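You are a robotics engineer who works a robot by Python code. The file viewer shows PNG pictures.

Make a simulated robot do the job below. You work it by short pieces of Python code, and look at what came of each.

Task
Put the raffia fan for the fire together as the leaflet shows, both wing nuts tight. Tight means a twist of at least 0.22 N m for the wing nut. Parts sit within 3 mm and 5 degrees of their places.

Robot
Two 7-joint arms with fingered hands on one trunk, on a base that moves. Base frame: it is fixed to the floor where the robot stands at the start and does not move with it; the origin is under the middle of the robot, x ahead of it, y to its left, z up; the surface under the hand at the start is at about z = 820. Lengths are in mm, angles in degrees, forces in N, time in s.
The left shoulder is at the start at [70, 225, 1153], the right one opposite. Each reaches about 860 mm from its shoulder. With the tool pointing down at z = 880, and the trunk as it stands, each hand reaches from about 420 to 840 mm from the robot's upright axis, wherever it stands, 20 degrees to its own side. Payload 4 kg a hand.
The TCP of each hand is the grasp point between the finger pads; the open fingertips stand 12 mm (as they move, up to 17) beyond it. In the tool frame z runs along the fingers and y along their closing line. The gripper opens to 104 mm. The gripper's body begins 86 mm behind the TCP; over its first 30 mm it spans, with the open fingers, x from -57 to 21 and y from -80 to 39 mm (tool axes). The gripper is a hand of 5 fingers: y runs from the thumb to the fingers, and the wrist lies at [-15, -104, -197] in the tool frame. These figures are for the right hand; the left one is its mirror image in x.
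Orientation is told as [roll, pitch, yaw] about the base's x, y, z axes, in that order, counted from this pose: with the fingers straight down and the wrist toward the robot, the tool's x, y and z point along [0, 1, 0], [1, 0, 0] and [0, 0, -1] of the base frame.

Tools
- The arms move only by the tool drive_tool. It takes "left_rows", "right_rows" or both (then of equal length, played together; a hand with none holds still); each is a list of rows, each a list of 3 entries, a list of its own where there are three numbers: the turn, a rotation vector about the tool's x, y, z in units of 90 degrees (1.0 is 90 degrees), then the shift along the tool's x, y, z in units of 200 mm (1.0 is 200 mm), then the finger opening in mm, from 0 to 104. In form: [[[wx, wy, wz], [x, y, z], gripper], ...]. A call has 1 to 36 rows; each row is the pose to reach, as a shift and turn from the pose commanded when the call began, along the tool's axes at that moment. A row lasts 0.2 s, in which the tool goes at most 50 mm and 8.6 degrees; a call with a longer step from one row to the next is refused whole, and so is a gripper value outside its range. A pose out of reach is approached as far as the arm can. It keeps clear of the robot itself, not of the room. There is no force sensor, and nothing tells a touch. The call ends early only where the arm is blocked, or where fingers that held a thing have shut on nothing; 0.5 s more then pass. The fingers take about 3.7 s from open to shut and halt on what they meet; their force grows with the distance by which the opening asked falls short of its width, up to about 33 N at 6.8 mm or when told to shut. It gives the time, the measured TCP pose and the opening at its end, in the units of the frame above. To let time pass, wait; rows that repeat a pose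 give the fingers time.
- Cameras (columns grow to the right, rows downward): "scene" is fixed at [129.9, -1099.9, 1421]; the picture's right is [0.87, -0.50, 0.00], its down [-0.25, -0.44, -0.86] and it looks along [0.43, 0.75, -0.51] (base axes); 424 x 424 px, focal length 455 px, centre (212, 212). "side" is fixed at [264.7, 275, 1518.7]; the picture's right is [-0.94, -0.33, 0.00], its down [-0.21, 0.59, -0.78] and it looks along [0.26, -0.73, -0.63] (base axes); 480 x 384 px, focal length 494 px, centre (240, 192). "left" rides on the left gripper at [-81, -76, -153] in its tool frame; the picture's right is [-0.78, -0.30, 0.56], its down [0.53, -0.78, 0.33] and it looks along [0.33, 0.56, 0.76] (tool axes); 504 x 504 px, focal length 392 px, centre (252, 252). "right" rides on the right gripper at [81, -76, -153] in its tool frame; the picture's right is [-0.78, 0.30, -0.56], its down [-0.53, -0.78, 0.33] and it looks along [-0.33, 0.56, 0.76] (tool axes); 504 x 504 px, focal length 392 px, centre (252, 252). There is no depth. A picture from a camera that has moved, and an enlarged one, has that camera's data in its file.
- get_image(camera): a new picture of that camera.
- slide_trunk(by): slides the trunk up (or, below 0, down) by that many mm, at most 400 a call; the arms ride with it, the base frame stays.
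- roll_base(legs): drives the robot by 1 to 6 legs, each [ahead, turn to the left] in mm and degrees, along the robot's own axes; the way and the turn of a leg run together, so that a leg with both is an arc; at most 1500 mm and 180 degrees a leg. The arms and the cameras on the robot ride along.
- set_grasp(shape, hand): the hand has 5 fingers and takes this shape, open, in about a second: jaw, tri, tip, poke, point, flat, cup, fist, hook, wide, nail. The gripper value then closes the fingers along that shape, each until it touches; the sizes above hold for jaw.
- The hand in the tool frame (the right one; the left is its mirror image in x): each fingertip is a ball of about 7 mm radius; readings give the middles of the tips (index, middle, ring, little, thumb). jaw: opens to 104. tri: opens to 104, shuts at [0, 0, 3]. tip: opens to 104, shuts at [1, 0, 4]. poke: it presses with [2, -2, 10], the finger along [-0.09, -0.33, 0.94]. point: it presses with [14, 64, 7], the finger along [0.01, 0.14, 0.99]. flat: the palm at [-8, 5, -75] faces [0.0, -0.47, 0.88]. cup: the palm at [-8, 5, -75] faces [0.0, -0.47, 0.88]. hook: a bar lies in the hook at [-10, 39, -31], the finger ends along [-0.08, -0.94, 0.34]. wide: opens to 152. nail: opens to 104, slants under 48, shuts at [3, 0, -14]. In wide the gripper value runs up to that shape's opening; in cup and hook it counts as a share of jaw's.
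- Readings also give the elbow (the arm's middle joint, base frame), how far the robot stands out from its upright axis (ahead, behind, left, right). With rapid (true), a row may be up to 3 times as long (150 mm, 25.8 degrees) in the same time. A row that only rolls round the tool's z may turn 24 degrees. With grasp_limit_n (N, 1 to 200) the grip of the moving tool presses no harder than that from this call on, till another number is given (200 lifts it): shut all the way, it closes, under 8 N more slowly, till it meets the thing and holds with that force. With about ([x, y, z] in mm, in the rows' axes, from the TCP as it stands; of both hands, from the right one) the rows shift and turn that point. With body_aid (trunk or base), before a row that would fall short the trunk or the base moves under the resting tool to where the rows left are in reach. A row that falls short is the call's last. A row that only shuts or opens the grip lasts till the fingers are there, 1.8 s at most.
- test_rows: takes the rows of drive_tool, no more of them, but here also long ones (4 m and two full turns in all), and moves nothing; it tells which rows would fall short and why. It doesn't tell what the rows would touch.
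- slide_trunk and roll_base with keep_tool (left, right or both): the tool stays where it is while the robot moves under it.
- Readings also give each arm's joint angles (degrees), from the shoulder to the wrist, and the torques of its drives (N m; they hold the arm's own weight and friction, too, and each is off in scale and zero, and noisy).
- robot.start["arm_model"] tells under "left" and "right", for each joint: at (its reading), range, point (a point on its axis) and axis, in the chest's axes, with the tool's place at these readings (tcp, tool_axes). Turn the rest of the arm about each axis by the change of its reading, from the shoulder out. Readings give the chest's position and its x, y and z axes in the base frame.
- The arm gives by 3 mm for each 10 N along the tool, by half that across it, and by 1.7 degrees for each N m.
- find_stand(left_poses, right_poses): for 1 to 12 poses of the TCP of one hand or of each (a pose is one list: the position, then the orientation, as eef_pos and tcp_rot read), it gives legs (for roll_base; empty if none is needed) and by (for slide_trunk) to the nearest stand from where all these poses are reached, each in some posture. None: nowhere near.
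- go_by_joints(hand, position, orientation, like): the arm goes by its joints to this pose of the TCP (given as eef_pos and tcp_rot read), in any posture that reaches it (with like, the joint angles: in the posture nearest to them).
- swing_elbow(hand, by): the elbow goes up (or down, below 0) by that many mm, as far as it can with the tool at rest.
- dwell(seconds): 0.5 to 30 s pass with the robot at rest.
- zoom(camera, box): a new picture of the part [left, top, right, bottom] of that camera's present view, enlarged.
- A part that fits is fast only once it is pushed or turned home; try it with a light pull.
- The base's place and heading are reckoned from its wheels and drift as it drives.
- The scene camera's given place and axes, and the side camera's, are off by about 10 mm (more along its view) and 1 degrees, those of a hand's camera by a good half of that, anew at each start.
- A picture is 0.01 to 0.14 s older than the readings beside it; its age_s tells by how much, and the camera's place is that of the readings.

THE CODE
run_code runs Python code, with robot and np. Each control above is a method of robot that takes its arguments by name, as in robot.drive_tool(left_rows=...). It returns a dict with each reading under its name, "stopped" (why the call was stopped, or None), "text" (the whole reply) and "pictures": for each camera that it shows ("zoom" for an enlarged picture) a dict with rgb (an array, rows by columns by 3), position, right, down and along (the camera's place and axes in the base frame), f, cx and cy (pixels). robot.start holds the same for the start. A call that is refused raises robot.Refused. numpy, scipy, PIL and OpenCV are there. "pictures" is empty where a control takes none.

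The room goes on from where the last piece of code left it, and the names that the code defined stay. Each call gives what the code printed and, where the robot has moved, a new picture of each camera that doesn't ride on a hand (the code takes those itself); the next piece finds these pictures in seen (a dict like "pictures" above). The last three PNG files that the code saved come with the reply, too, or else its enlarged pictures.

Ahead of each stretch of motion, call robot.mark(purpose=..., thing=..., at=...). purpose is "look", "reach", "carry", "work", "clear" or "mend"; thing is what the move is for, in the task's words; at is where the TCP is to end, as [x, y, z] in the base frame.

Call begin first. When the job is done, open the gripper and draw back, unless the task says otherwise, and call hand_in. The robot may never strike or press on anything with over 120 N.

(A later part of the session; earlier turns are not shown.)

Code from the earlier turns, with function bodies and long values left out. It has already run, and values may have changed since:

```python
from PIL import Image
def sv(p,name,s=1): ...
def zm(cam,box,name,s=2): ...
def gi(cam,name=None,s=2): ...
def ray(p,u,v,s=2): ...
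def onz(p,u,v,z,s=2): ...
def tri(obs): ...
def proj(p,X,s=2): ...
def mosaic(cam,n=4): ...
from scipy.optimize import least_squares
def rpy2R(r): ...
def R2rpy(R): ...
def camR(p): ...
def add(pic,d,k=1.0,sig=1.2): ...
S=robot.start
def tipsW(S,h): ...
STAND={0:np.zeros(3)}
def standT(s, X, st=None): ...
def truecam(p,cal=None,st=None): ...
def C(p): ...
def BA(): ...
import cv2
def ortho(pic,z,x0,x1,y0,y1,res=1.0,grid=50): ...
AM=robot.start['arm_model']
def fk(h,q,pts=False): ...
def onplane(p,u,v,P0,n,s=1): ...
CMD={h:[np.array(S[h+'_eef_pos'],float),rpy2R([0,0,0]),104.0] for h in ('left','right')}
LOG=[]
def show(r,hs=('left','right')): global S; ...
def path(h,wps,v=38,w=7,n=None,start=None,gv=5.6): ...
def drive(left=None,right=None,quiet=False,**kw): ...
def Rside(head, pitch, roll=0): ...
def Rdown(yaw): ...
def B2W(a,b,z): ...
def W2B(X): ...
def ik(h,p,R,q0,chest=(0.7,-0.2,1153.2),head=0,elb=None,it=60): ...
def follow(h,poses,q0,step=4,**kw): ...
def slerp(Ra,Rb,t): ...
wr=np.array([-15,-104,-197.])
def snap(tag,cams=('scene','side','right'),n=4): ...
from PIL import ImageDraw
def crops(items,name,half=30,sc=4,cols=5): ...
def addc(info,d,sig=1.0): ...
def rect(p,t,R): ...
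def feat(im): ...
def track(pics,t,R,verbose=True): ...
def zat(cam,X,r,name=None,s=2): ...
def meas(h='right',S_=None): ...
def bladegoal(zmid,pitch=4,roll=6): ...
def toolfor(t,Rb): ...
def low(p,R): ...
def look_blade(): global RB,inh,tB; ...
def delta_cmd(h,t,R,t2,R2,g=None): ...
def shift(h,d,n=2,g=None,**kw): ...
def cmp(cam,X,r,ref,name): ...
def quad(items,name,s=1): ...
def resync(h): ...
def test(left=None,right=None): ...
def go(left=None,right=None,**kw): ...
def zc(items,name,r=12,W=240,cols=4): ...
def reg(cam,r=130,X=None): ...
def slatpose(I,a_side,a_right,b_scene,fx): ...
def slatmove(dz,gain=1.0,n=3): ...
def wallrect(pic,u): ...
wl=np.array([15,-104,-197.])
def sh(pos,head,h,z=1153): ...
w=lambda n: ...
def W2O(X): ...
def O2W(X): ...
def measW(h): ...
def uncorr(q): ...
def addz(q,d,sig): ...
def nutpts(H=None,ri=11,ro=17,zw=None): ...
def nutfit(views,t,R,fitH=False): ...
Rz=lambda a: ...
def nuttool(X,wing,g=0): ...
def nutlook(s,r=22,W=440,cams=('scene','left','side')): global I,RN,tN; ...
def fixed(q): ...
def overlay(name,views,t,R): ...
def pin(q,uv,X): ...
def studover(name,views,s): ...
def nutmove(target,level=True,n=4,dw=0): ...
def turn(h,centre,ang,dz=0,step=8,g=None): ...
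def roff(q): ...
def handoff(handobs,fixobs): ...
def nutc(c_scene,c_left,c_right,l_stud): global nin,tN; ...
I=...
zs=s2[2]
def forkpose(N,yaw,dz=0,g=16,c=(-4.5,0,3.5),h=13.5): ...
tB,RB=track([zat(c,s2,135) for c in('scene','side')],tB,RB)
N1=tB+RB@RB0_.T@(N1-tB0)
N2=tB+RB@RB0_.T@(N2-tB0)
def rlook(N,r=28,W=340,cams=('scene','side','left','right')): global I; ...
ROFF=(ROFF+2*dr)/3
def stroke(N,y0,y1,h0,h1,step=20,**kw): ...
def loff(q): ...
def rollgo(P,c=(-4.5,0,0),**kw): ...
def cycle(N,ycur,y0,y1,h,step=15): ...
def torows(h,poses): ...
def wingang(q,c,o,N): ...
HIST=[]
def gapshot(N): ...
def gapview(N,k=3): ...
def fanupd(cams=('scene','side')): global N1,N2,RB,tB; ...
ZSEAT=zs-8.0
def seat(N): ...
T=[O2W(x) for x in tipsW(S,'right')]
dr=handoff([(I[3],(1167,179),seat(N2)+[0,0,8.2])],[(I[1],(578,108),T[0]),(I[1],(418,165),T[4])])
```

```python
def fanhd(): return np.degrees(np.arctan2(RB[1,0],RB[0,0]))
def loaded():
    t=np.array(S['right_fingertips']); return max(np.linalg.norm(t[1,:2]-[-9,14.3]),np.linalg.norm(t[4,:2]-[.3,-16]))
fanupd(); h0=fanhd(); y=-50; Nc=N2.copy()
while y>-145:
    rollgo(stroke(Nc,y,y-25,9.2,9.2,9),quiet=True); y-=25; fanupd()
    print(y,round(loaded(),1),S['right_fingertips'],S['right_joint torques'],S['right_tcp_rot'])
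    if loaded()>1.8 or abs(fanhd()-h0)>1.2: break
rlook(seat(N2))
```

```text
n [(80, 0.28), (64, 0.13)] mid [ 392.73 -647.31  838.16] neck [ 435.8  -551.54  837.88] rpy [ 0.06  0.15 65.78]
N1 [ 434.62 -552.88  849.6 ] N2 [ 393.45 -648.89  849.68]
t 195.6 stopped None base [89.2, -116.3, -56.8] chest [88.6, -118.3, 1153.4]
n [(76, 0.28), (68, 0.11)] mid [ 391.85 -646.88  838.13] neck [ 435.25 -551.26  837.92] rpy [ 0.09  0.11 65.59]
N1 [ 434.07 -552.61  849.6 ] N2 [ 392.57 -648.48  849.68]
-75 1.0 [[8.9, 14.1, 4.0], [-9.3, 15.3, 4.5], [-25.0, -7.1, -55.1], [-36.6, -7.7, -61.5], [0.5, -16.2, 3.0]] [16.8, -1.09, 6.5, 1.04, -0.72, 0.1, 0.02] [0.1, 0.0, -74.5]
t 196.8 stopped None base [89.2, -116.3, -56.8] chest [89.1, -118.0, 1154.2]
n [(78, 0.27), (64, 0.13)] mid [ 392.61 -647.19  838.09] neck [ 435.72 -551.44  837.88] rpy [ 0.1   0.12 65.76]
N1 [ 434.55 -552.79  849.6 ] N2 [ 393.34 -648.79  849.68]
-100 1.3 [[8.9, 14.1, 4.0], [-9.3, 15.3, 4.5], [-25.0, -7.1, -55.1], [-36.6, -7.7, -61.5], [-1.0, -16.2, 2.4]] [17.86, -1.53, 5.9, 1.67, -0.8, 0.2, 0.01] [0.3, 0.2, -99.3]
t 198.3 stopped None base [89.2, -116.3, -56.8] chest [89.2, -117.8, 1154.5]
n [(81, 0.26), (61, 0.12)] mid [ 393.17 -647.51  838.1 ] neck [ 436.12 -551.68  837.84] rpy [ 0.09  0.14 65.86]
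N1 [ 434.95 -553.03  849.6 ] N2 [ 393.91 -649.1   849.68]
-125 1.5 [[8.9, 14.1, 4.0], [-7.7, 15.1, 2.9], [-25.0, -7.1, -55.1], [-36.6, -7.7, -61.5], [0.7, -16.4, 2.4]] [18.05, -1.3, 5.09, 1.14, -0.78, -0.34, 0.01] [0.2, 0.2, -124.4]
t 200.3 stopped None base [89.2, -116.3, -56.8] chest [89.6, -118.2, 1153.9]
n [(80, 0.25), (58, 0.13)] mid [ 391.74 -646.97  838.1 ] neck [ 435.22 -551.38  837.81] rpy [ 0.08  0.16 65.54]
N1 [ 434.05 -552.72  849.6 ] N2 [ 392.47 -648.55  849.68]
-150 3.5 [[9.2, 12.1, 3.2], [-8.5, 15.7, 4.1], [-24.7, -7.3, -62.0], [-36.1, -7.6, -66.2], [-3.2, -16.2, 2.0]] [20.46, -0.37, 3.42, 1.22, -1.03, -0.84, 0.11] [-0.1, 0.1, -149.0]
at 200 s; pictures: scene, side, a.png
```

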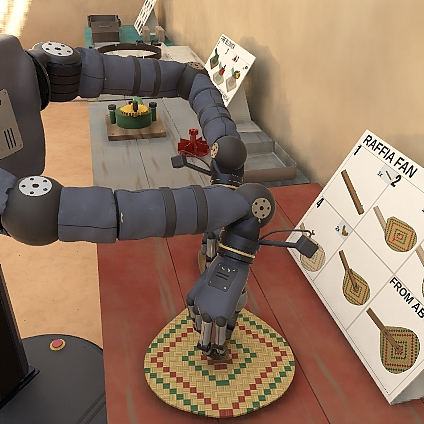

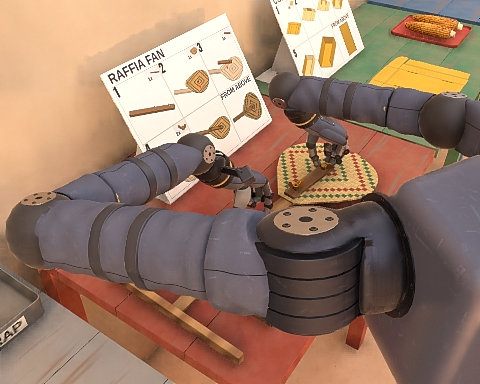

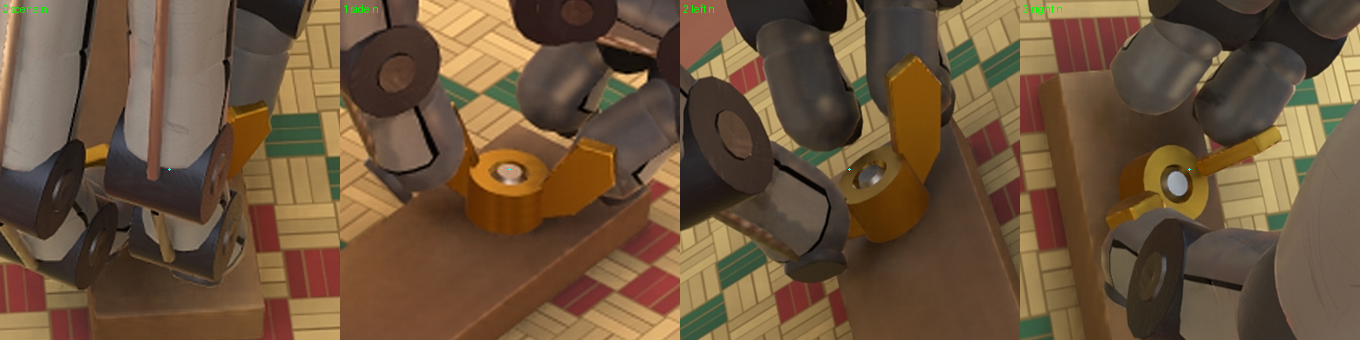

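```python
def Jac(h,q,S_):
    x,T,P,A=fk(h,q,1); Rb=Rz(S_['robot x, y, heading'][2]); c=x+T@np.array([-4.5,0,4] if h=='right' else [0,0,11])
    return np.array([np.r_[Rb@np.cross(A[i],c-P[i])/1000,Rb@A[i]] for i in range(7)])
def gravreg(h,q):
    # regressor: first moments of the links (3 each), gravity along -z of the chest
    m=AM[h]; R=np.eye(3); Rs=[]
    for i in range(7):
        a=np.array(m['axis'][i]);a=a/np.linalg.norm(a); R=R@cv2.Rodrigues(a*np.radians(q[i]-m['at'][i]))[0]; Rs.append(R)
    A=fk(h,q,1)[3]; Y=np.zeros((7,21))
    for i in range(7):
        for j in range(i,7): Y[i,3*j:3*j+3]=np.cross([0,0,1.],A[i])@Rs[j]
    return Y
base=[r for r in LOG if 'right_tcp_rot' in r and abs(r['right_tcp_rot'][2]+147.5)<1 and 145<r['t']<185]
tb_=np.array([r['right_joint torques'] for r in base]); print(len(base),tb_.mean(0),tb_.std(0),np.mean([r['right_joint angles'] for r in base],0),S['right_joint angles'])
still=[r for r in LOG if 91<r['t']<106]; print('noise',np.std([r['right_joint torques'] for r in still],0))
def sample(n=4):
    rs=[S]+[robot.dwell(seconds=.5) for _ in range(n)]
    return {h:np.mean([r[h+'_joint torques'] for r in rs],0) for h in('left','right')},rs[-1]
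SIG=np.array([.4,.4,.3,.35,.07,.07,.03])
def wrench(h,dt,S_):
    J=Jac(h,S_[h+'_joint angles'],S_); W=np.vstack([J/SIG[:,None],np.diag(1/np.array([6,6,6,.03,.03,2]))]); y=np.r_[dt/SIG,np.zeros(6)]
    x=np.linalg.lstsq(W,y,rcond=None)[0]; print(h,'F',x[:3],'Mz %.3f +- %.3f'%(x[5],np.sqrt(np.linalg.inv(W.T@W)[5,5])),'res',(W@x-y)[:7]); return x
ts,rl=sample(); print(ts,rl['right_fingertips'],rl['right_finger_gap'])
wrench('right',ts['right']-tb_.mean(0),S); print(Jac('right',S['right_joint angles'],S)[4:].round(3))
lb=np.mean([r['left_joint torques'] for r in LOG if 133<r['t']<190],0); wrench('left',ts['left']-lb,S)
wing2=wingang(I[3],(1177,182),(1277,133),seat(N2))
```

```text
6 [18.99 -0.6   3.16  0.61 -0.79 -0.51 -0.01] [0.27 0.34 0.14 0.43 0.07 0.08 0.02] [  80.18  -12.33  -90.9    34.75   58.32 -110.1   135.22] [78.2, -12.2, -85.4, 34.7, 52.6, -112.2, 135.4]
noise [0.2  0.18 0.08 0.1  0.02 0.03 0.01]
{'left': array([ 7.76,  3.46,  2.69,  0.84, -0.6 , -0.05, -0.17]), 'right': array([20.44, -0.52,  3.39,  1.01, -1.06, -0.72,  0.1 ])} [[9.3, 13.8, 3.5], [-8.5, 15.7, 4.1], [-24.7, -4.7, -62.5], [-36.5, -7.1, -68.2], [-2.0, -16.8, 2.8]] 16.4
right F [ 0.09 -0.2   2.82] Mz -0.092 +- 0.041 res [ 0.36 -0.1  -0.05 -1.16  0.28  0.1  -0.1 ]
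[[ 0.03  0.21 -0.07  0.98 -0.17 -0.1 ]
 [ 0.21 -0.06 -0.07 -0.11 -0.9   0.42]
 [ 0.01 -0.04  0.01 -0.52 -0.31 -0.8 ]]
left F [-0.06  0.71  0.57] Mz 0.057 +- 0.046 res [-0.06  0.36 -0.24 -0.27  0.31  0.18 -0.12]
wing 172.9 r 15.5
at 202 s; pictures: scene, side
```

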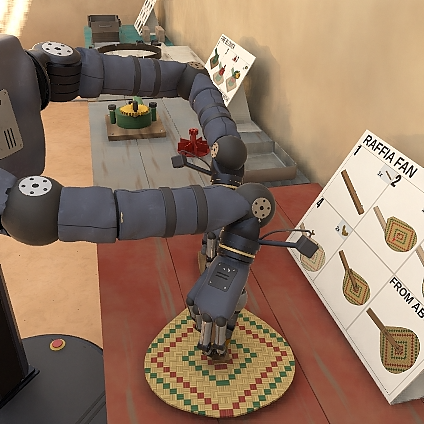

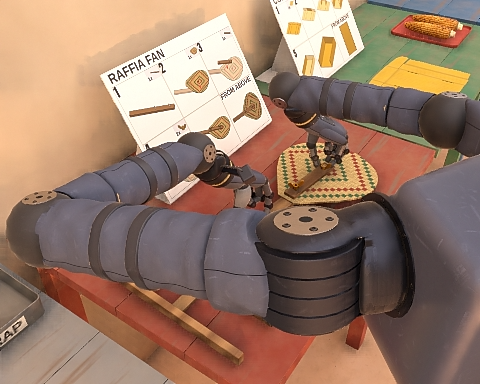

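```python
rollgo(stroke(Nc,-150,-160,9.2,9.2,5)); fanupd()
ts,rl=sample(2); print(ts,rl['right_fingertips'],rl['right_finger_gap'])
wrench('right',ts['right']-tb_.mean(0),S); wrench('left',ts['left']-lb,S)
rlook(seat(N2))
```

```text
t 203.4 stopped None base [89.2, -116.3, -56.8] chest [87.0, -119.0, 1154.4]
right [402.0, -652.1, 860.9] [0.1, 0.3, -159.1] gap 16.2 | err [ 0.26 -0.12  0.86] cmd rpy [   0.      0.   -159.49]
  tips [[9.3, 13.8, 3.5], [-7.9, 16.8, 3.2], [-25.8, -6.2, -61.3], [-36.3, -8.1, -65.6], [-3.0, -16.0, 2.9]]
  q [79.1, -19.7, -83.6, 17.5, 52.7, -110.9, 136.4] tau [19.61, -0.59, 1.18, 1.34, -1.0, -0.61, 0.16] elbow [208.4, -482.1, 1095.8]
n [(79, 0.25), (58, 0.14)] mid [ 392.15 -647.16  838.08] neck [ 435.47 -551.5   837.81] rpy [ 0.09  0.15 65.64]
N1 [ 434.3  -552.84  849.6 ] N2 [ 392.88 -648.75  849.68]
{'left': array([ 7.59,  3.51,  2.62,  0.82, -0.61, -0.04, -0.21]), 'right': array([19.73, -0.82,  1.4 ,  1.17, -0.95, -0.6 ,  0.14])} [[8.5, 11.3, 3.3], [-9.3, 16.9, 3.8], [-24.0, -5.3, -62.4], [-37.4, -6.5, -68.2], [-2.2, -15.5, 3.4]] 16.0
right F [ 0.12 -0.39  1.27] Mz -0.123 +- 0.041 res [ 0.19  1.12  5.74 -1.94 -0.24  0.12 -0.39]
left F [-0.11  0.56  0.34] Mz 0.007 +- 0.046 res [ 0.19  0.   -0.22 -0.12  0.08  0.03 -0.02]
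at 204 s; pictures: scene, side, a.png
```

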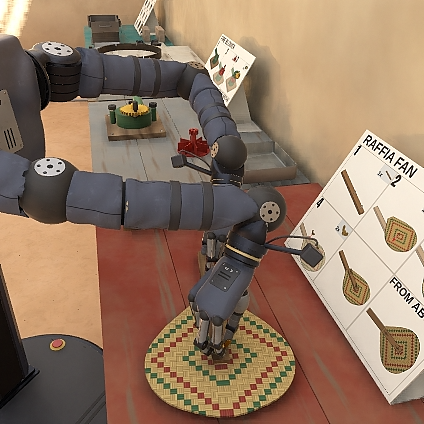

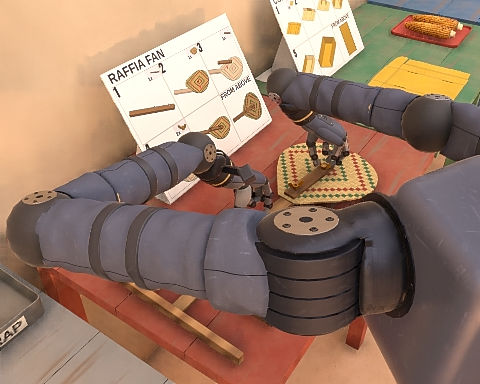

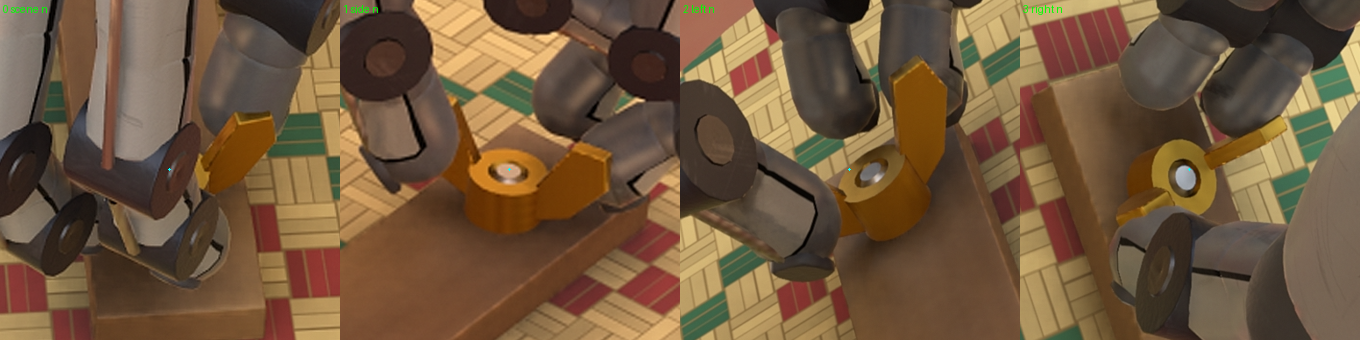

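```python
wing2=wingang(I[1],(508,174),(609,153),seat(N2))
Nc=N2+[1.0,0,0]
P=[forkpose(Nc,-148,h=9.5)]+cycle(Nc,-146,62,44,9.0,step=8)
rollgo(P,quiet=True); print(S['right_fingertips'],S['right_joint torques']); y=44
free=[r for r in LOG if 'right_joint torques' in r and not(10<r['t']<26) and not(198<r['t']<205)]
Q=np.array([r['right_joint angles'] for r in free]);TT=np.array([r['right_joint torques'] for r in free])
keep=[0]+[i for i in range(1,len(Q)) if np.abs(Q[i]-Q[i-1]).max()>.5 or i%6==0]; Q=Q[keep];TT=TT[keep]
YY=np.array([gravreg('right',q) for q in Q]); sg=np.array([.5,.5,.3,.35,.08,.08,.03])
def gm(x,Y): return (Y@x[:21])*(1+x[21:28])+x[28:35]
fit=least_squares(lambda x:np.r_[((gm(x,YY)-TT)/sg).ravel(),x[:21]*.01,x[21:28]/.08,x[28:35]/sg/2],np.zeros(35))
GX=fit.x; print(len(Q),'rms',(gm(GX,YY)-TT).std(0),'scale',GX[21:28])
def twist(n=1):
    ts,rl=sample(n); dt=ts['right']-gm(GX,gravreg('right',S['right_joint angles'])); print('dt',dt,'tips',[rl['right_fingertips'][i] for i in(0,1,4)]); return wrench('right',dt,S)
twist(0)
rollgo(stroke(Nc,44,14,9,9,7),quiet=True); y=14; twist(); fanupd(('side',)); rlook(seat(N2))
```

```text
wing 171.7 r 16.3
!! t: 206.7
left_eef_pos: [490.6, -430.7, 844.5]
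left_tcp_rot: [-11.7, 0.3, -112.0]
left_finger_gap: 52.7
left_shape: tip
left_fingertips: [[0.0, 32.9, 4.0], [8.9, -3.9, -48.1], [25.1, -6.5, -56.3], [36.3, -8.1, -61.5], [0.9, -34.8, 3.1]]
left_joint angles: [72.5, 58.7, -89.1, 106.1, 96.3, -44.5, -12.1]
left_joint torques: [11.0, 3.88, 6.95, 2.41, 0.11, 0.75, -0.02]
left_elbow: [644.6, -58.2, 1098.4]
right_eef_pos: [405.6, -648.6, 879.3]
right_tcp_rot: [0.0, -0.3, -89.4]
right_finger_gap: 16.0
right_shape: tri
right_fingertips: [[8.9, 14.7, 4.0], [-9.1, 15.1, 4.4], [-25.2, -7.4, -54.6], [-37.7, -7.8, -61.5], [-0.4, -16.9, 3.4]]
right_joint angles: [82.7, 10.1, -93.7, 79.9, 47.5, -92.8, 104.0]
right_joint torques: [17.98, -0.5, 6.61, 0.62, -0.71, -0.26, -0.03]
right_elbow: [83.8, -597.0, 1108.6]
right joints allow a turn about the tool's z of: [70.0, -160.0]
trunk travel left (down, up): [-649.0, 291.0]
robot x, y, heading: [89.2, -116.3, -56.8]
stands out: [661.0, 270.0, 565.0, 327.0]
chest position: [89.7, -119.6, 1153.4]
chest axes: [[0.5462, -0.8376, -0.0005], [0.8376, 0.5462, -0.0004], [0.0007, -0.0002, 1.0]]
stopped in row 6 (right hand): the held thing left the tool; the commanded pose is now the measured one
t 206.7 stopped stopped in row 6 (right hand): the held thing left the tool; the commanded pose is now the measured one base [89.2, -116.3, -56.8] chest [89.7, -119.6, 1153.4]
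[[8.9, 14.7, 4.0], [-9.1, 15.1, 4.4], [-25.2, -7.4, -54.6], [-37.7, -7.8, -61.5], [-0.4, -16.9, 3.4]] [17.98, -0.5, 6.61, 0.62, -0.71, -0.26, -0.03]
33 rms [0.37 0.47 0.2  0.23 0.12 0.11 0.04] scale [ 0.07  0.01 -0.05  0.01 -0.07  0.03 -0.01]
dt [ 0.05 -0.19 -0.01 -0.06  0.21 -0.08 -0.01] tips [[8.9, 14.7, 4.0], [-9.1, 15.1, 4.4], [-0.4, -16.9, 3.4]]
right F [-0.54  0.87  0.23] Mz -0.028 +- 0.039 res [-0.53 -0.01  0.04  0.86 -0.39 -0.13  0.07]
t 208.3 stopped None base [89.2, -116.3, -56.8] chest [89.3, -119.4, 1153.6]
dt [-0.22 -0.23  0.26  0.2   0.19 -0.03 -0.03] tips [[8.9, 14.7, 4.0], [-9.1, 15.1, 4.4], [-0.4, -16.9, 3.4]]
right F [-0.13  0.93  0.11] Mz -0.004 +- 0.040 res [ 0.1  -0.42 -0.64  0.14 -0.13 -0.07  0.05]
n [(68, 0.06)] mid [ 393.   -647.46  838.26] neck [ 436.01 -551.66  838.38] rpy [ 0.14 -0.06 65.82]
N1 [ 434.83 -553.05  849.6 ] N2 [ 393.73 -649.09  849.68]
at 209 s; pictures: scene, side, a.png
```

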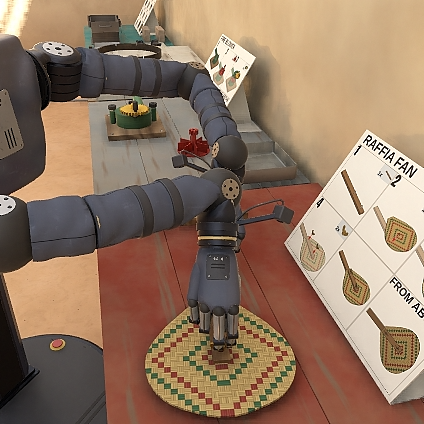

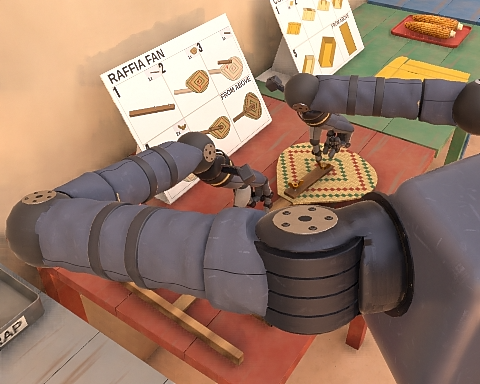

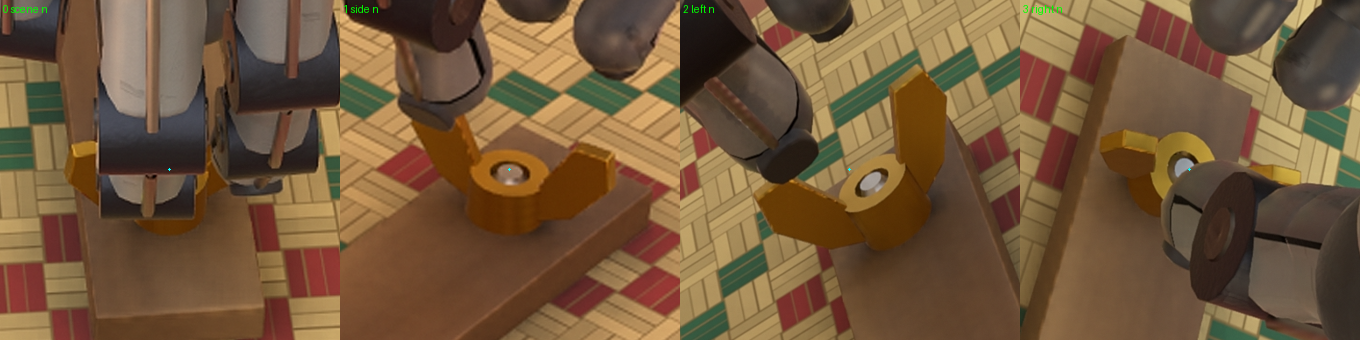

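```python
def drive(left=None,right=None,quiet=False,**kw):
    P={h:list(x) for h,x in (('left',left),('right',right)) if x}
    n=max(len(x) for x in P.values())
    for h in P: P[h]+= [P[h][-1]]*(n-len(P[h]))
    assert n<=36,n
    r=robot.drive_tool(**{h+'_rows':torows(h,P[h]) for h in P},**kw)
    for h in P:
        p,R,g=P[h][-1]; CMD[h]=[np.array(p,float),R,g]
    show(r,() if quiet else tuple(P))
    if r['stopped'] or 'short' in r['text']:
        print('!!',[l for l in r['text'].split('\n') if 'short' in l or 'stopped' in l]); resync('left');resync('right'); raise RuntimeError('stopped')
    return r
resync('left');resync('right')
def press(z=836.5):
    p0,Rc,g=CMD['left']; return path('left',[(np.r_[p0[:2],z],Rc,g)],n=4)
ycur=R2rpy(CMD['right'][1])[2]+STAND[1][2]; Nc=N2+[.7,0,0]
robot.mark(purpose='work',thing='wing nut',at=forkpose(Nc,0,h=9)[0].tolist())
go(left=press(),right=[forkpose(Nc,ycur+8*(i+1),h=29) for i in range(4)],quiet=True); ycur+=32
print(S['left_eef_pos'],S['left_joint torques'])
rollgo(stroke(Nc,ycur,62,29,29,23)+[forkpose(Nc,62,h=21),forkpose(Nc,62,h=10),forkpose(Nc,59,h=9)]+stroke(Nc,59,14,9,9,8),quiet=True); y=14
twist(); fanupd(('side',)); rlook(seat(N2))
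```

```text
resync left [ 490.72 -430.68  843.46] [ -11.69    0.15 -111.99] was [ 489.65 -428.28  837.5 ] [ -12.      0.   -112.01] rms 0.4615218079494635
resync right [ 404.69 -649.69  880.03] [   0.1    -0.29 -119.39] was [ 399.46 -643.26  859.84] [ 0.    0.   14.51] rms 0.4133002952983905
t 210.5 stopped None base [89.2, -116.3, -56.8] chest [88.3, -118.2, 1153.5]
[491.5, -432.8, 845.0] [6.1, 2.83, 2.13, 1.5, -0.56, -0.08, -0.15]
t 214.8 stopped None base [89.2, -116.3, -56.8] chest [88.1, -118.5, 1153.9]
dt [ 1.39  0.28  1.15 -0.8  -0.1   0.37  0.  ] tips [[8.9, 14.7, 4.0], [-7.6, 16.3, 5.4], [-1.3, -17.3, 2.9]]
right F [ 0.54 -1.33  1.98] Mz -0.056 +- 0.042 res [ 0.27  0.28 -0.46  1.19 -0.34  0.13  0.1 ]
n [(55, 0.05)] mid [ 393.19 -647.66  838.3 ] neck [ 436.12 -551.83  838.42] rpy [ 0.17 -0.07 65.87]
N1 [ 434.95 -553.22  849.6 ] N2 [ 393.92 -649.3   849.68]
at 215 s; pictures: scene, side, a.png
```

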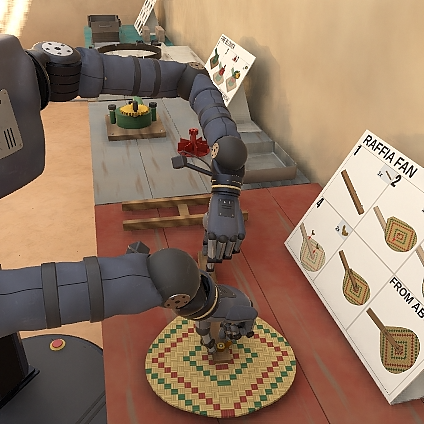

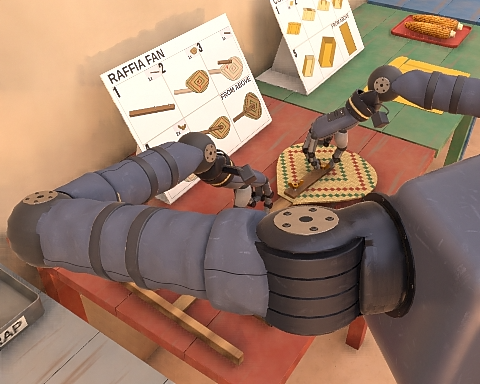

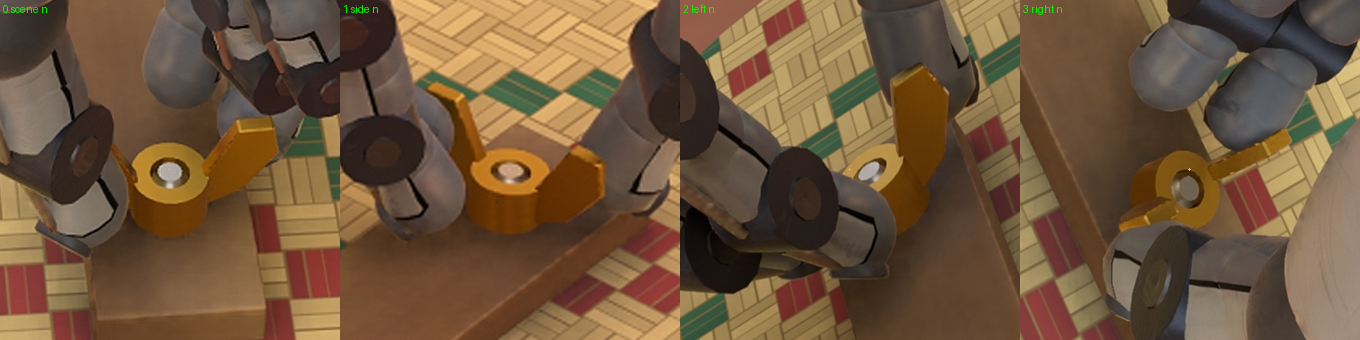

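```python
def brass(im):
    h=cv2.cvtColor(im,cv2.COLOR_RGB2HSV); return ((h[...,1]>185)&(h[...,0]>10)&(h[...,0]<28)&(h[...,2]>60))
WP=np.array([(6,8),(11,17.85),(17,17.85),(18,12.2),(12.5,4.6),(6,2)])
def silh(q,t,ang,shape):
    m=np.zeros(shape,'u1'); R=Rz(ang); th=np.linspace(0,2*np.pi,24)
    parts=[np.vstack([np.c_[6.5*np.cos(th),6.5*np.sin(th),0*th+z] for z in(0,8)])]+[np.vstack([np.c_[s*WP[:,0],0*WP[:,0]+y,WP[:,1]] for y in(-1.45,1.45)]) for s in(1,-1)]
    for X in parts:
        D=t+X@R.T-q['position']; zz=D@q['along']; uv=np.c_[q['cx']+q['f']*(D@q['right'])/zz,q['cy']+q['f']*(D@q['down'])/zz]-.5
        cv2.fillConvexPoly(m,cv2.convexHull(np.round(uv).astype('i4')),1)
    return m
def nutangle(N,cams=('scene','side','right'),z=None):
    t=seat(N) if z is None else np.r_[N[:2],z]; sc_=0; angs=np.arange(-90,90,1.)
    for c in cams:
        q=zat(c,t+[0,0,9],27); B=cv2.resize(brass(q['rgb']).astype('f4'),None,fx=.5,fy=.5,interpolation=cv2.INTER_AREA); Bp=np.pad(B,18)
        sc_=sc_+np.array([cv2.matchTemplate(Bp,cv2.resize(silh(q,t,a,q['rgb'].shape[:2]).astype('f4'),None,fx=.5,fy=.5,interpolation=cv2.INTER_AREA),cv2.TM_CCORR).max() for a in angs])
    return angs[sc_.argmax()]
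w=nutangle(N2); print('yaw',y,'wing',w)
for k in range(2):
    rollgo(stroke(Nc,y,y-15,9,9,7),quiet=True); y-=15
    x=twist(); w=nutangle(N2); fanupd(('side',)); print('yaw',y,'wing',w,'theta',(y-w)%180,'rel fan',round(w-fanhd(),1))
    if (y-w)%180<20 or x[5]<-.27: break
rlook(seat(N2))
```

```text
yaw 14 wing -22.0
t 216.8 stopped None base [89.2, -116.3, -56.8] chest [88.1, -118.5, 1154.0]
dt [ 0.17 -0.32  0.27 -0.18  0.07  0.13  0.14] tips [[8.9, 14.7, 4.0], [-8.9, 16.1, 4.1], [-0.6, -17.3, 3.2]]
right F [0.55 0.22 0.21] Mz -0.157 +- 0.044 res [-0.05  0.36 -0.12  0.48 -0.08  0.13  0.02]
n [(59, 0.05)] mid [ 392.35 -647.34  838.25] neck [ 435.58 -551.64  838.38] rpy [ 0.15 -0.07 65.69]
N1 [ 434.4  -553.03  849.6 ] N2 [ 393.07 -648.97  849.68]
yaw -1 wing -39.0 theta 38.0 rel fan -104.7
t 218.5 stopped None base [89.2, -116.3, -56.8] chest [88.2, -118.2, 1154.4]
dt [ 1.12  0.19  1.26 -0.92 -0.37  0.26  0.16] tips [[8.9, 14.7, 4.0], [-8.9, 16.1, 4.1], [-0.6, -17.3, 3.2]]
right F [ 1.53 -1.83  1.19] Mz -0.243 +- 0.043 res [ 0.59  0.76 -0.94  0.09  0.33  0.44 -0.01]
n [(62, 0.06)] mid [ 392.65 -647.37  838.29] neck [ 435.83 -551.65  838.39] rpy [ 0.17 -0.05 65.72]
N1 [ 434.66 -553.03  849.6 ] N2 [ 393.38 -649.    849.68]
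yaw -16 wing -51.0 theta 35.0 rel fan -116.7
at 219 s; pictures: scene, side, a.png
```

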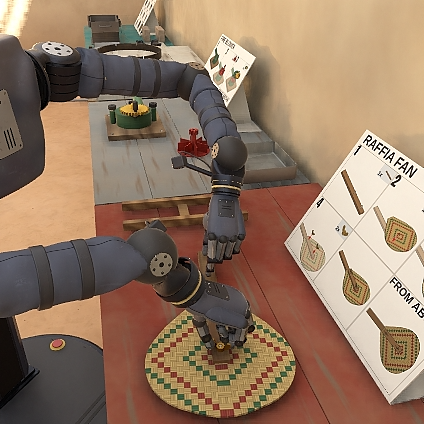

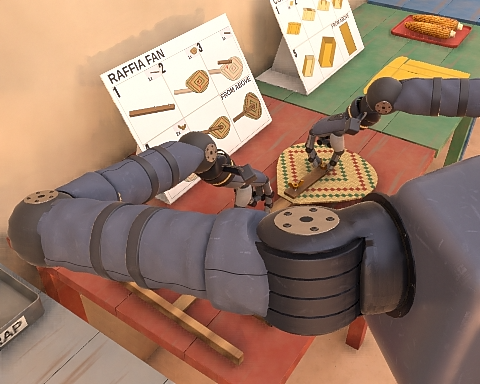

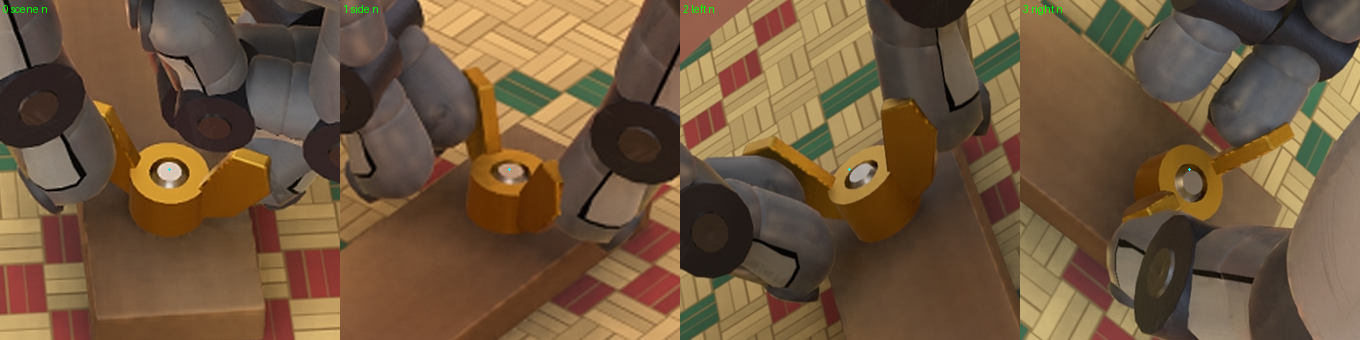

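```python
for k in range(3):
    rollgo(stroke(Nc,y,y-15,9,9,7),quiet=True); y-=15
    x=twist(); w=nutangle(N2); fanupd(('side',)); print('yaw',y,'wing',w,'theta',(y-w)%180,'rel fan',round((w-fanhd())%180-180,1))
    if (y-w)%180<24 or x[5]<-.32: break
rlook(seat(N2))
```

```text
t 220.3 stopped None base [89.2, -116.3, -56.8] chest [88.3, -118.1, 1154.5]
dt [ 0.69  0.56  0.4  -1.03 -0.22 -0.2   0.25] tips [[8.9, 14.7, 4.0], [-8.9, 16.1, 4.1], [-0.9, -16.5, 3.1]]
right F [ 0.15 -1.24  0.53] Mz -0.352 +- 0.041 res [-0.15  0.78 -0.13  0.54 -0.05  0.27  0.05]
n [(62, 0.06)] mid [ 392.6  -647.26  838.3 ] neck [ 435.82 -551.55  838.42] rpy [ 0.16 -0.07 65.69]
N1 [ 434.64 -552.94  849.6 ] N2 [ 393.32 -648.89  849.68]
yaw -31 wing -66.0 theta 35.0 rel fan -131.7
at 221 s; pictures: scene, side, a.png
```

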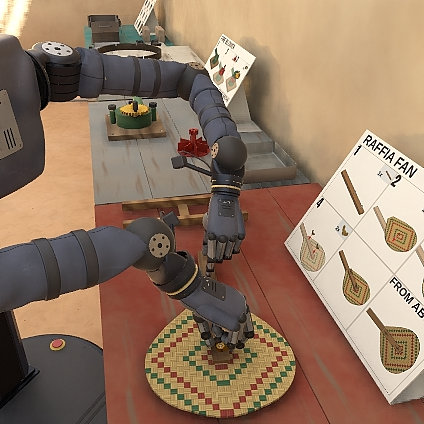

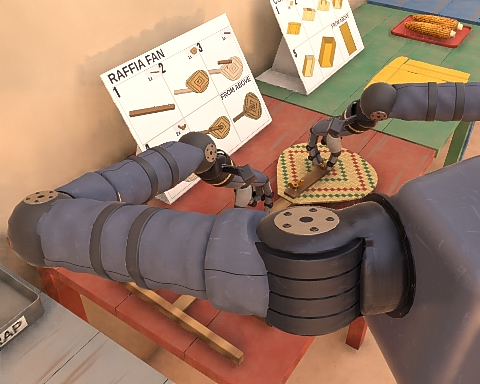

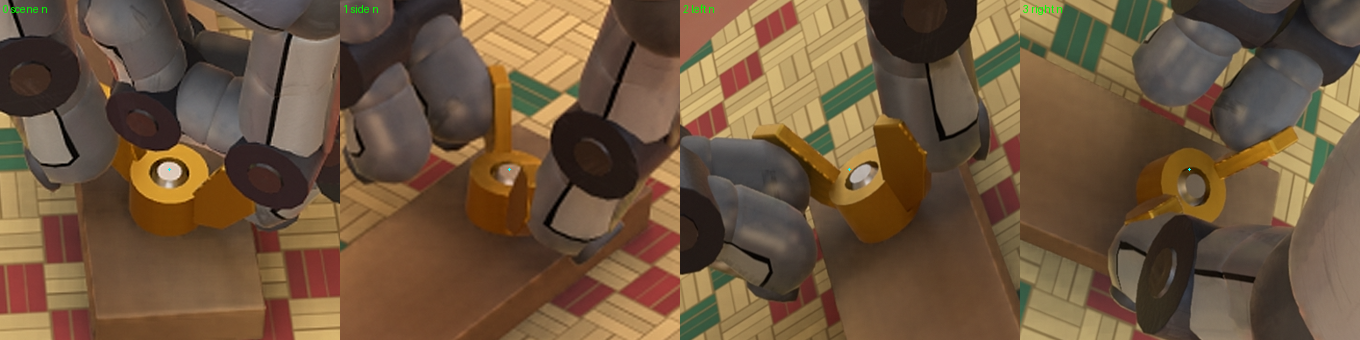

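```python
rollgo(stroke(Nc,y,y-15,9,9,7),quiet=True); y-=15
x=twist(2); w=nutangle(N2); fanupd(('side',)); print('yaw',y,'wing',w,'theta',(y-w)%180,'rel fan',round((w-fanhd())%180-180,1),S['right_fingertips'],S['right_tcp_rot'])
lb=np.mean([r['left_joint torques'] for r in LOG if 210<r['t']<211],0); wrench('left',np.array(S['left_joint torques'])-lb,S)
rlook(seat(N2))
```

```text
t 222.1 stopped None base [89.2, -116.3, -56.8] chest [88.1, -118.4, 1154.5]
dt [ 1.65  0.56  1.1  -1.1  -0.37 -0.17  0.35] tips [[8.9, 14.7, 4.0], [-8.6, 15.7, 4.0], [-0.9, -17.1, 3.5]]
right F [ 0.45 -1.31  2.15] Mz -0.446 +- 0.039 res [-0.21  0.66 -0.13  0.76 -0.18  0.17  0.08]
n [(63, 0.06)] mid [ 391.52 -646.84  838.21] neck [ 435.2  -551.34  838.32] rpy [ 0.17 -0.06 65.42]
N1 [ 434.02 -552.72  849.6 ] N2 [ 392.24 -648.48  849.68]
yaw -46 wing -82.0 theta 36.0 rel fan -147.4 [[8.9, 14.7, 4.0], [-7.9, 15.9, 3.5], [-25.2, -7.4, -54.6], [-37.7, -7.8, -61.5], [-0.9, -17.1, 3.5]] [0.2, -0.1, -44.5]
left F [ 1.59  2.32 -0.11] Mz 0.023 +- 0.046 res [-2.75  0.9   2.22  1.37 -0.54  0.13  0.05]
at 223 s; pictures: scene, side, a.png
```

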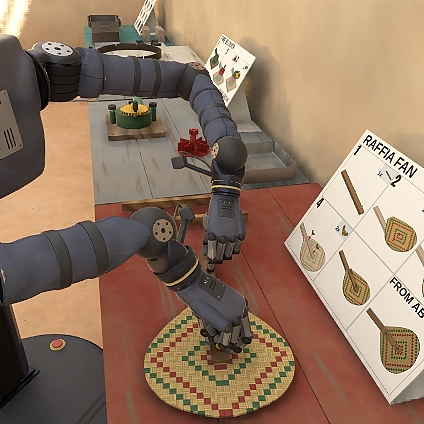

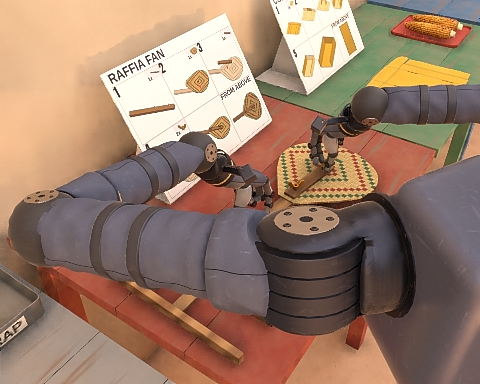

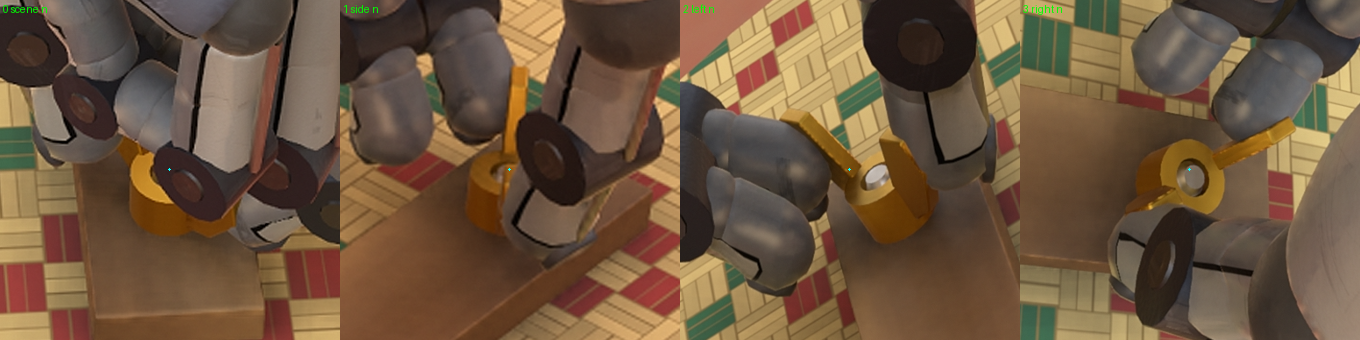

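```python
w1=nutangle(N1,('side','left'),z=N1[2]); print('wing1',w1)
print(test(right=[forkpose(Nc,-35,h=29),forkpose(N1,-74,h=29)]+[forkpose(N1,yy,h=9) for yy in range(-74,-175,-10)]))
print(test(right=[forkpose(Nc,-35,h=29),forkpose(N1,-35,h=29)]+[forkpose(N1,yy,h=29) for yy in (-10,20,50,80,90,100,110)]))
pR,RR=measW('right');pL,RL=measW('left'); cR=pR+RR@[90,-91,-173]; wL=pL+RL@wl; print(cR,wL)
I=zc([('scene','',(cR+wL)/2),('side','',(cR+wL)/2)],'a',r=190,W=560)
im=Image.open('a.png'); d=ImageDraw.Draw(im)
SPH_L=[(wl,50),((12,-65,-140),42),((-90,-91,-173),30),((15,-10,-105),25)]
for q in I:
    for X,r_ in [(cR,30),(pR+RR@wr,50)]+[(pL+RL@np.array(c),r_) for c,r_ in SPH_L]:
        u,v=proj(q,X,1); rr=r_*q['f']/((X-q['position'])@q['along']); d.ellipse((u-rr,v-rr,u+rr,v+rr),outline=(0,255,255))
im.save('a.png')
for yy in range(-40,-150,-15):
    p_,R_,_=forkpose(N1,yy,h=9); p_=O2W(p_)
    print(yy,[round(min(np.linalg.norm(p_+R_@np.array(c2)-pL-RL@np.array(c))-r_-r2 for c,r_ in SPH_L)) for c2,r2 in (((90,-91,-173),30),(wr,50))])
```

```text
wing1 31.0
right hand would fall short: row 11, 12, 13 (row 11: the arm would meet the robot's body; short by 1.0 mm and 6.0 degrees; no clear posture reaches the last pose from here; it does with the base 100.0 mm ahead and 0.0 to the left; it does with the tool turned by [3.0, -30.0, 0.0] degrees about the base axes; with body_aid the robot looks for a place from which the rows are in reach)
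False
right hand would fall short: row 9 (row 9: the arm is stretched; short by 2.0 mm and 9.0 degrees; no clear posture reaches the last pose from here; it does with the base 100.0 mm ahead and 0.0 to the left; it does with the tool turned by [-28.0, -11.0, 0.0] degrees about the base axes; with body_aid the robot looks for a place from which the rows are in reach)
False
[ 394.45 -518.41 1032.25] [ 573.1  -362.73 1035.84]
-40 [41, 125]
-55 [32, 98]
-70 [16, 73]
-85 [13, 53]
-100 [30, 42]
-115 [57, 34]
-130 [86, 28]
-145 [112, 33]
at 223 s; pictures: scene, side, a.png
```

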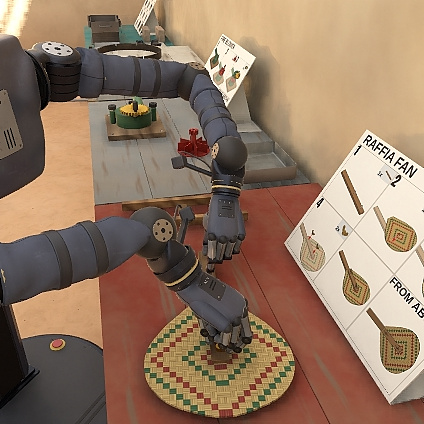

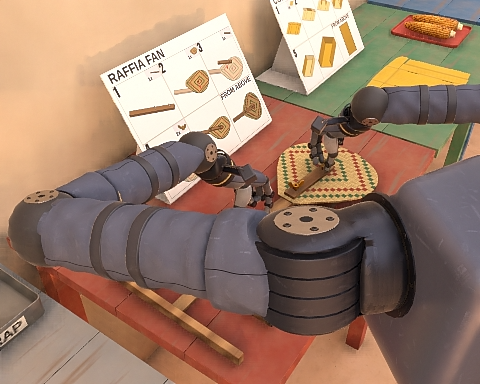

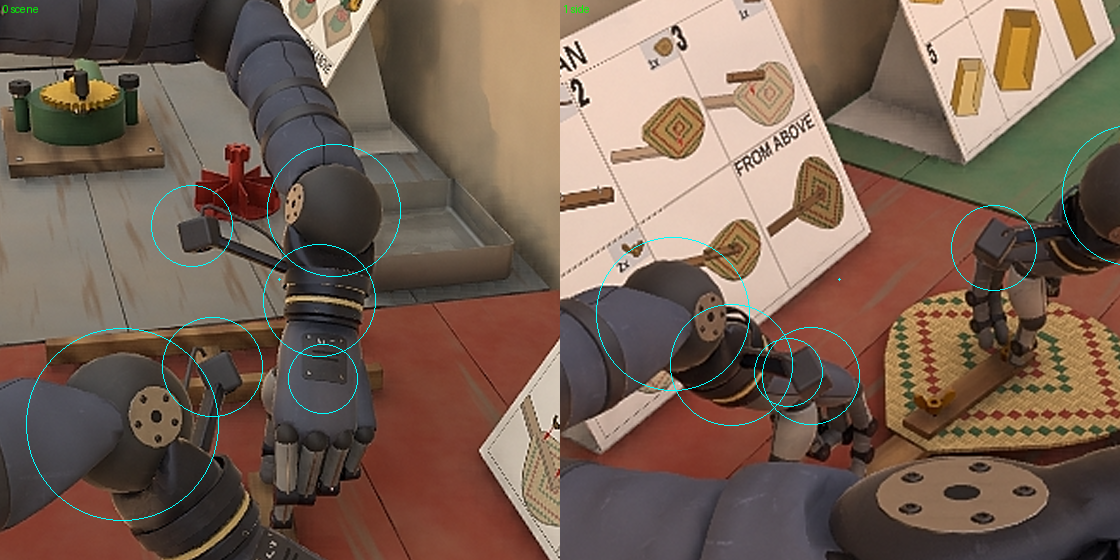

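```python
N1c=N1+[.5,0,0]
P=[forkpose(Nc,-38,h=9),forkpose(Nc,-30,h=12),forkpose(Nc,-22,h=26)]
for i,t in enumerate((.1,.32,.6,.85,1)): P.append(forkpose(Nc+(N1c-Nc)*t,-14+8*i,h=31))
robot.mark(purpose='reach',thing='wing nut',at=forkpose(N1c,98,h=12.4)[0].tolist())
P+=stroke(N1c,18,98,31,31,23)+[forkpose(N1c,98,h=22),forkpose(N1c,98,h=14)]
rollgo(P); rlook(N1)
```

```text
t 226.8 stopped None base [89.2, -116.3, -56.8] chest [88.7, -117.6, 1155.3]
right [434.3, -550.9, 864.8] [0.0, 0.0, 98.5] gap 14.7 | err [-1.62  1.    0.03] cmd rpy [ 0.    0.   98.51]
  tips [[8.9, 14.7, 4.0], [-8.2, 15.3, 4.0], [-25.2, -7.4, -54.6], [-37.7, -7.8, -61.5], [0.0, -16.0, 3.3]]
  q [80.1, -17.6, -82.5, 10.9, 107.9, -104.9, -124.7] tau [19.08, -1.24, 2.18, 1.84, 0.55, -0.35, 0.01] elbow [206.6, -489.6, 1101.9]
at 227 s; pictures: scene, side, a.png
```

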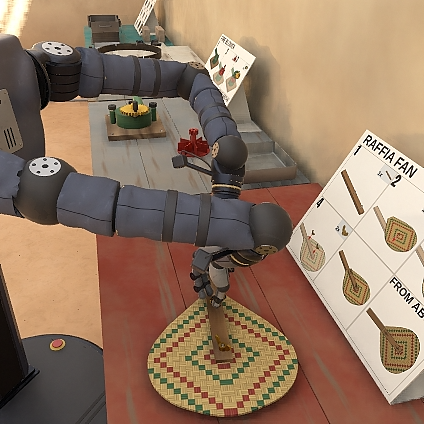

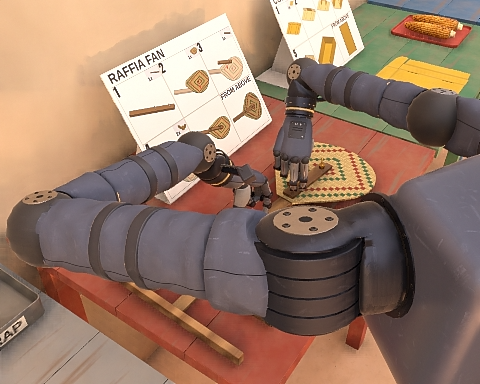

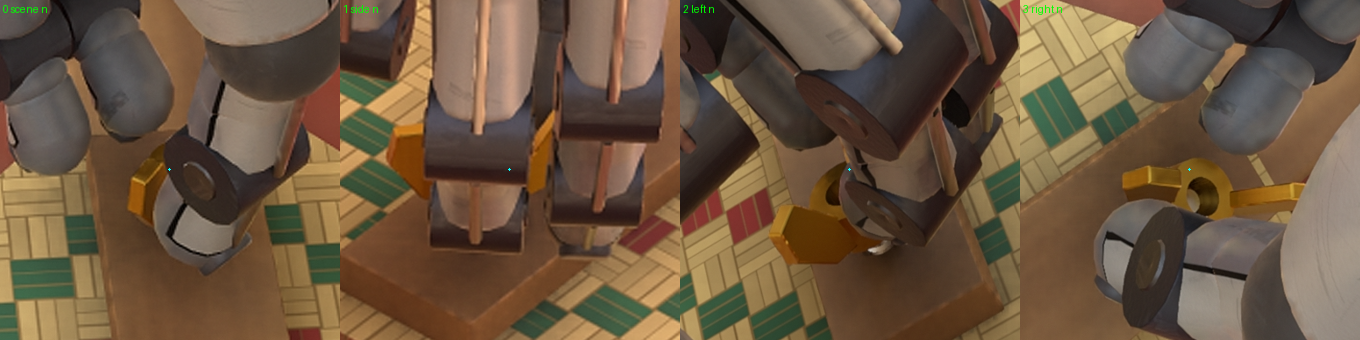

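```python
fanupd(); N1c=N1.copy()
P=[forkpose(N1c,96,h=12.4)]+stroke(N1c,96,-135,12.4,12.0,13)
robot.mark(purpose='work',thing='wing nut',at=P[-1][0].tolist())
rollgo(P); fanupd(); HIST.clear(); gapshot(N1); print(nutangle(N1,('side','right'),z=N1[2]-.6),S['left_eef_pos'],S['left_joint torques']); rlook(N1)
```

```text
n [(94, 0.24), (59, 0.17)] mid [ 396.67 -648.    837.9 ] neck [ 438.45 -551.66  837.54] rpy [ 0.13  0.2  66.56]
N1 [ 437.31 -553.01  849.6 ] N2 [ 397.43 -649.57  849.68]
t 231.3 stopped None base [89.2, -116.3, -56.8] chest [88.4, -118.6, 1152.4]
right [444.8, -554.2, 862.9] [0.0, 0.0, -134.6] gap 17.1 | err [-1.57  0.45  0.13] cmd rpy [   0.      0.   -134.49]
  tips [[8.7, 14.4, 3.3], [-9.0, 15.1, 3.9], [-24.8, -7.1, -58.2], [-35.8, -8.4, -63.7], [-1.4, -16.0, 2.8]]
  q [78.5, -16.8, -90.4, 47.5, 56.3, -113.8, 138.5] tau [17.24, -1.96, 4.31, 1.26, -0.82, -0.44, -0.01] elbow [201.8, -493.7, 1090.9]
n [(94, 0.26), (57, 0.19)] mid [ 396.7  -648.31  837.93] neck [ 438.43 -551.94  837.57] rpy [ 0.1   0.2  66.59]
N1 [ 437.28 -553.3   849.6 ] N2 [ 397.46 -649.88  849.68]
3.0 [491.4, -432.3, 843.0] [6.53, 3.34, 1.64, 0.83, -0.48, 0.01, -0.19]
at 231 s; pictures: scene, side, a.png
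```

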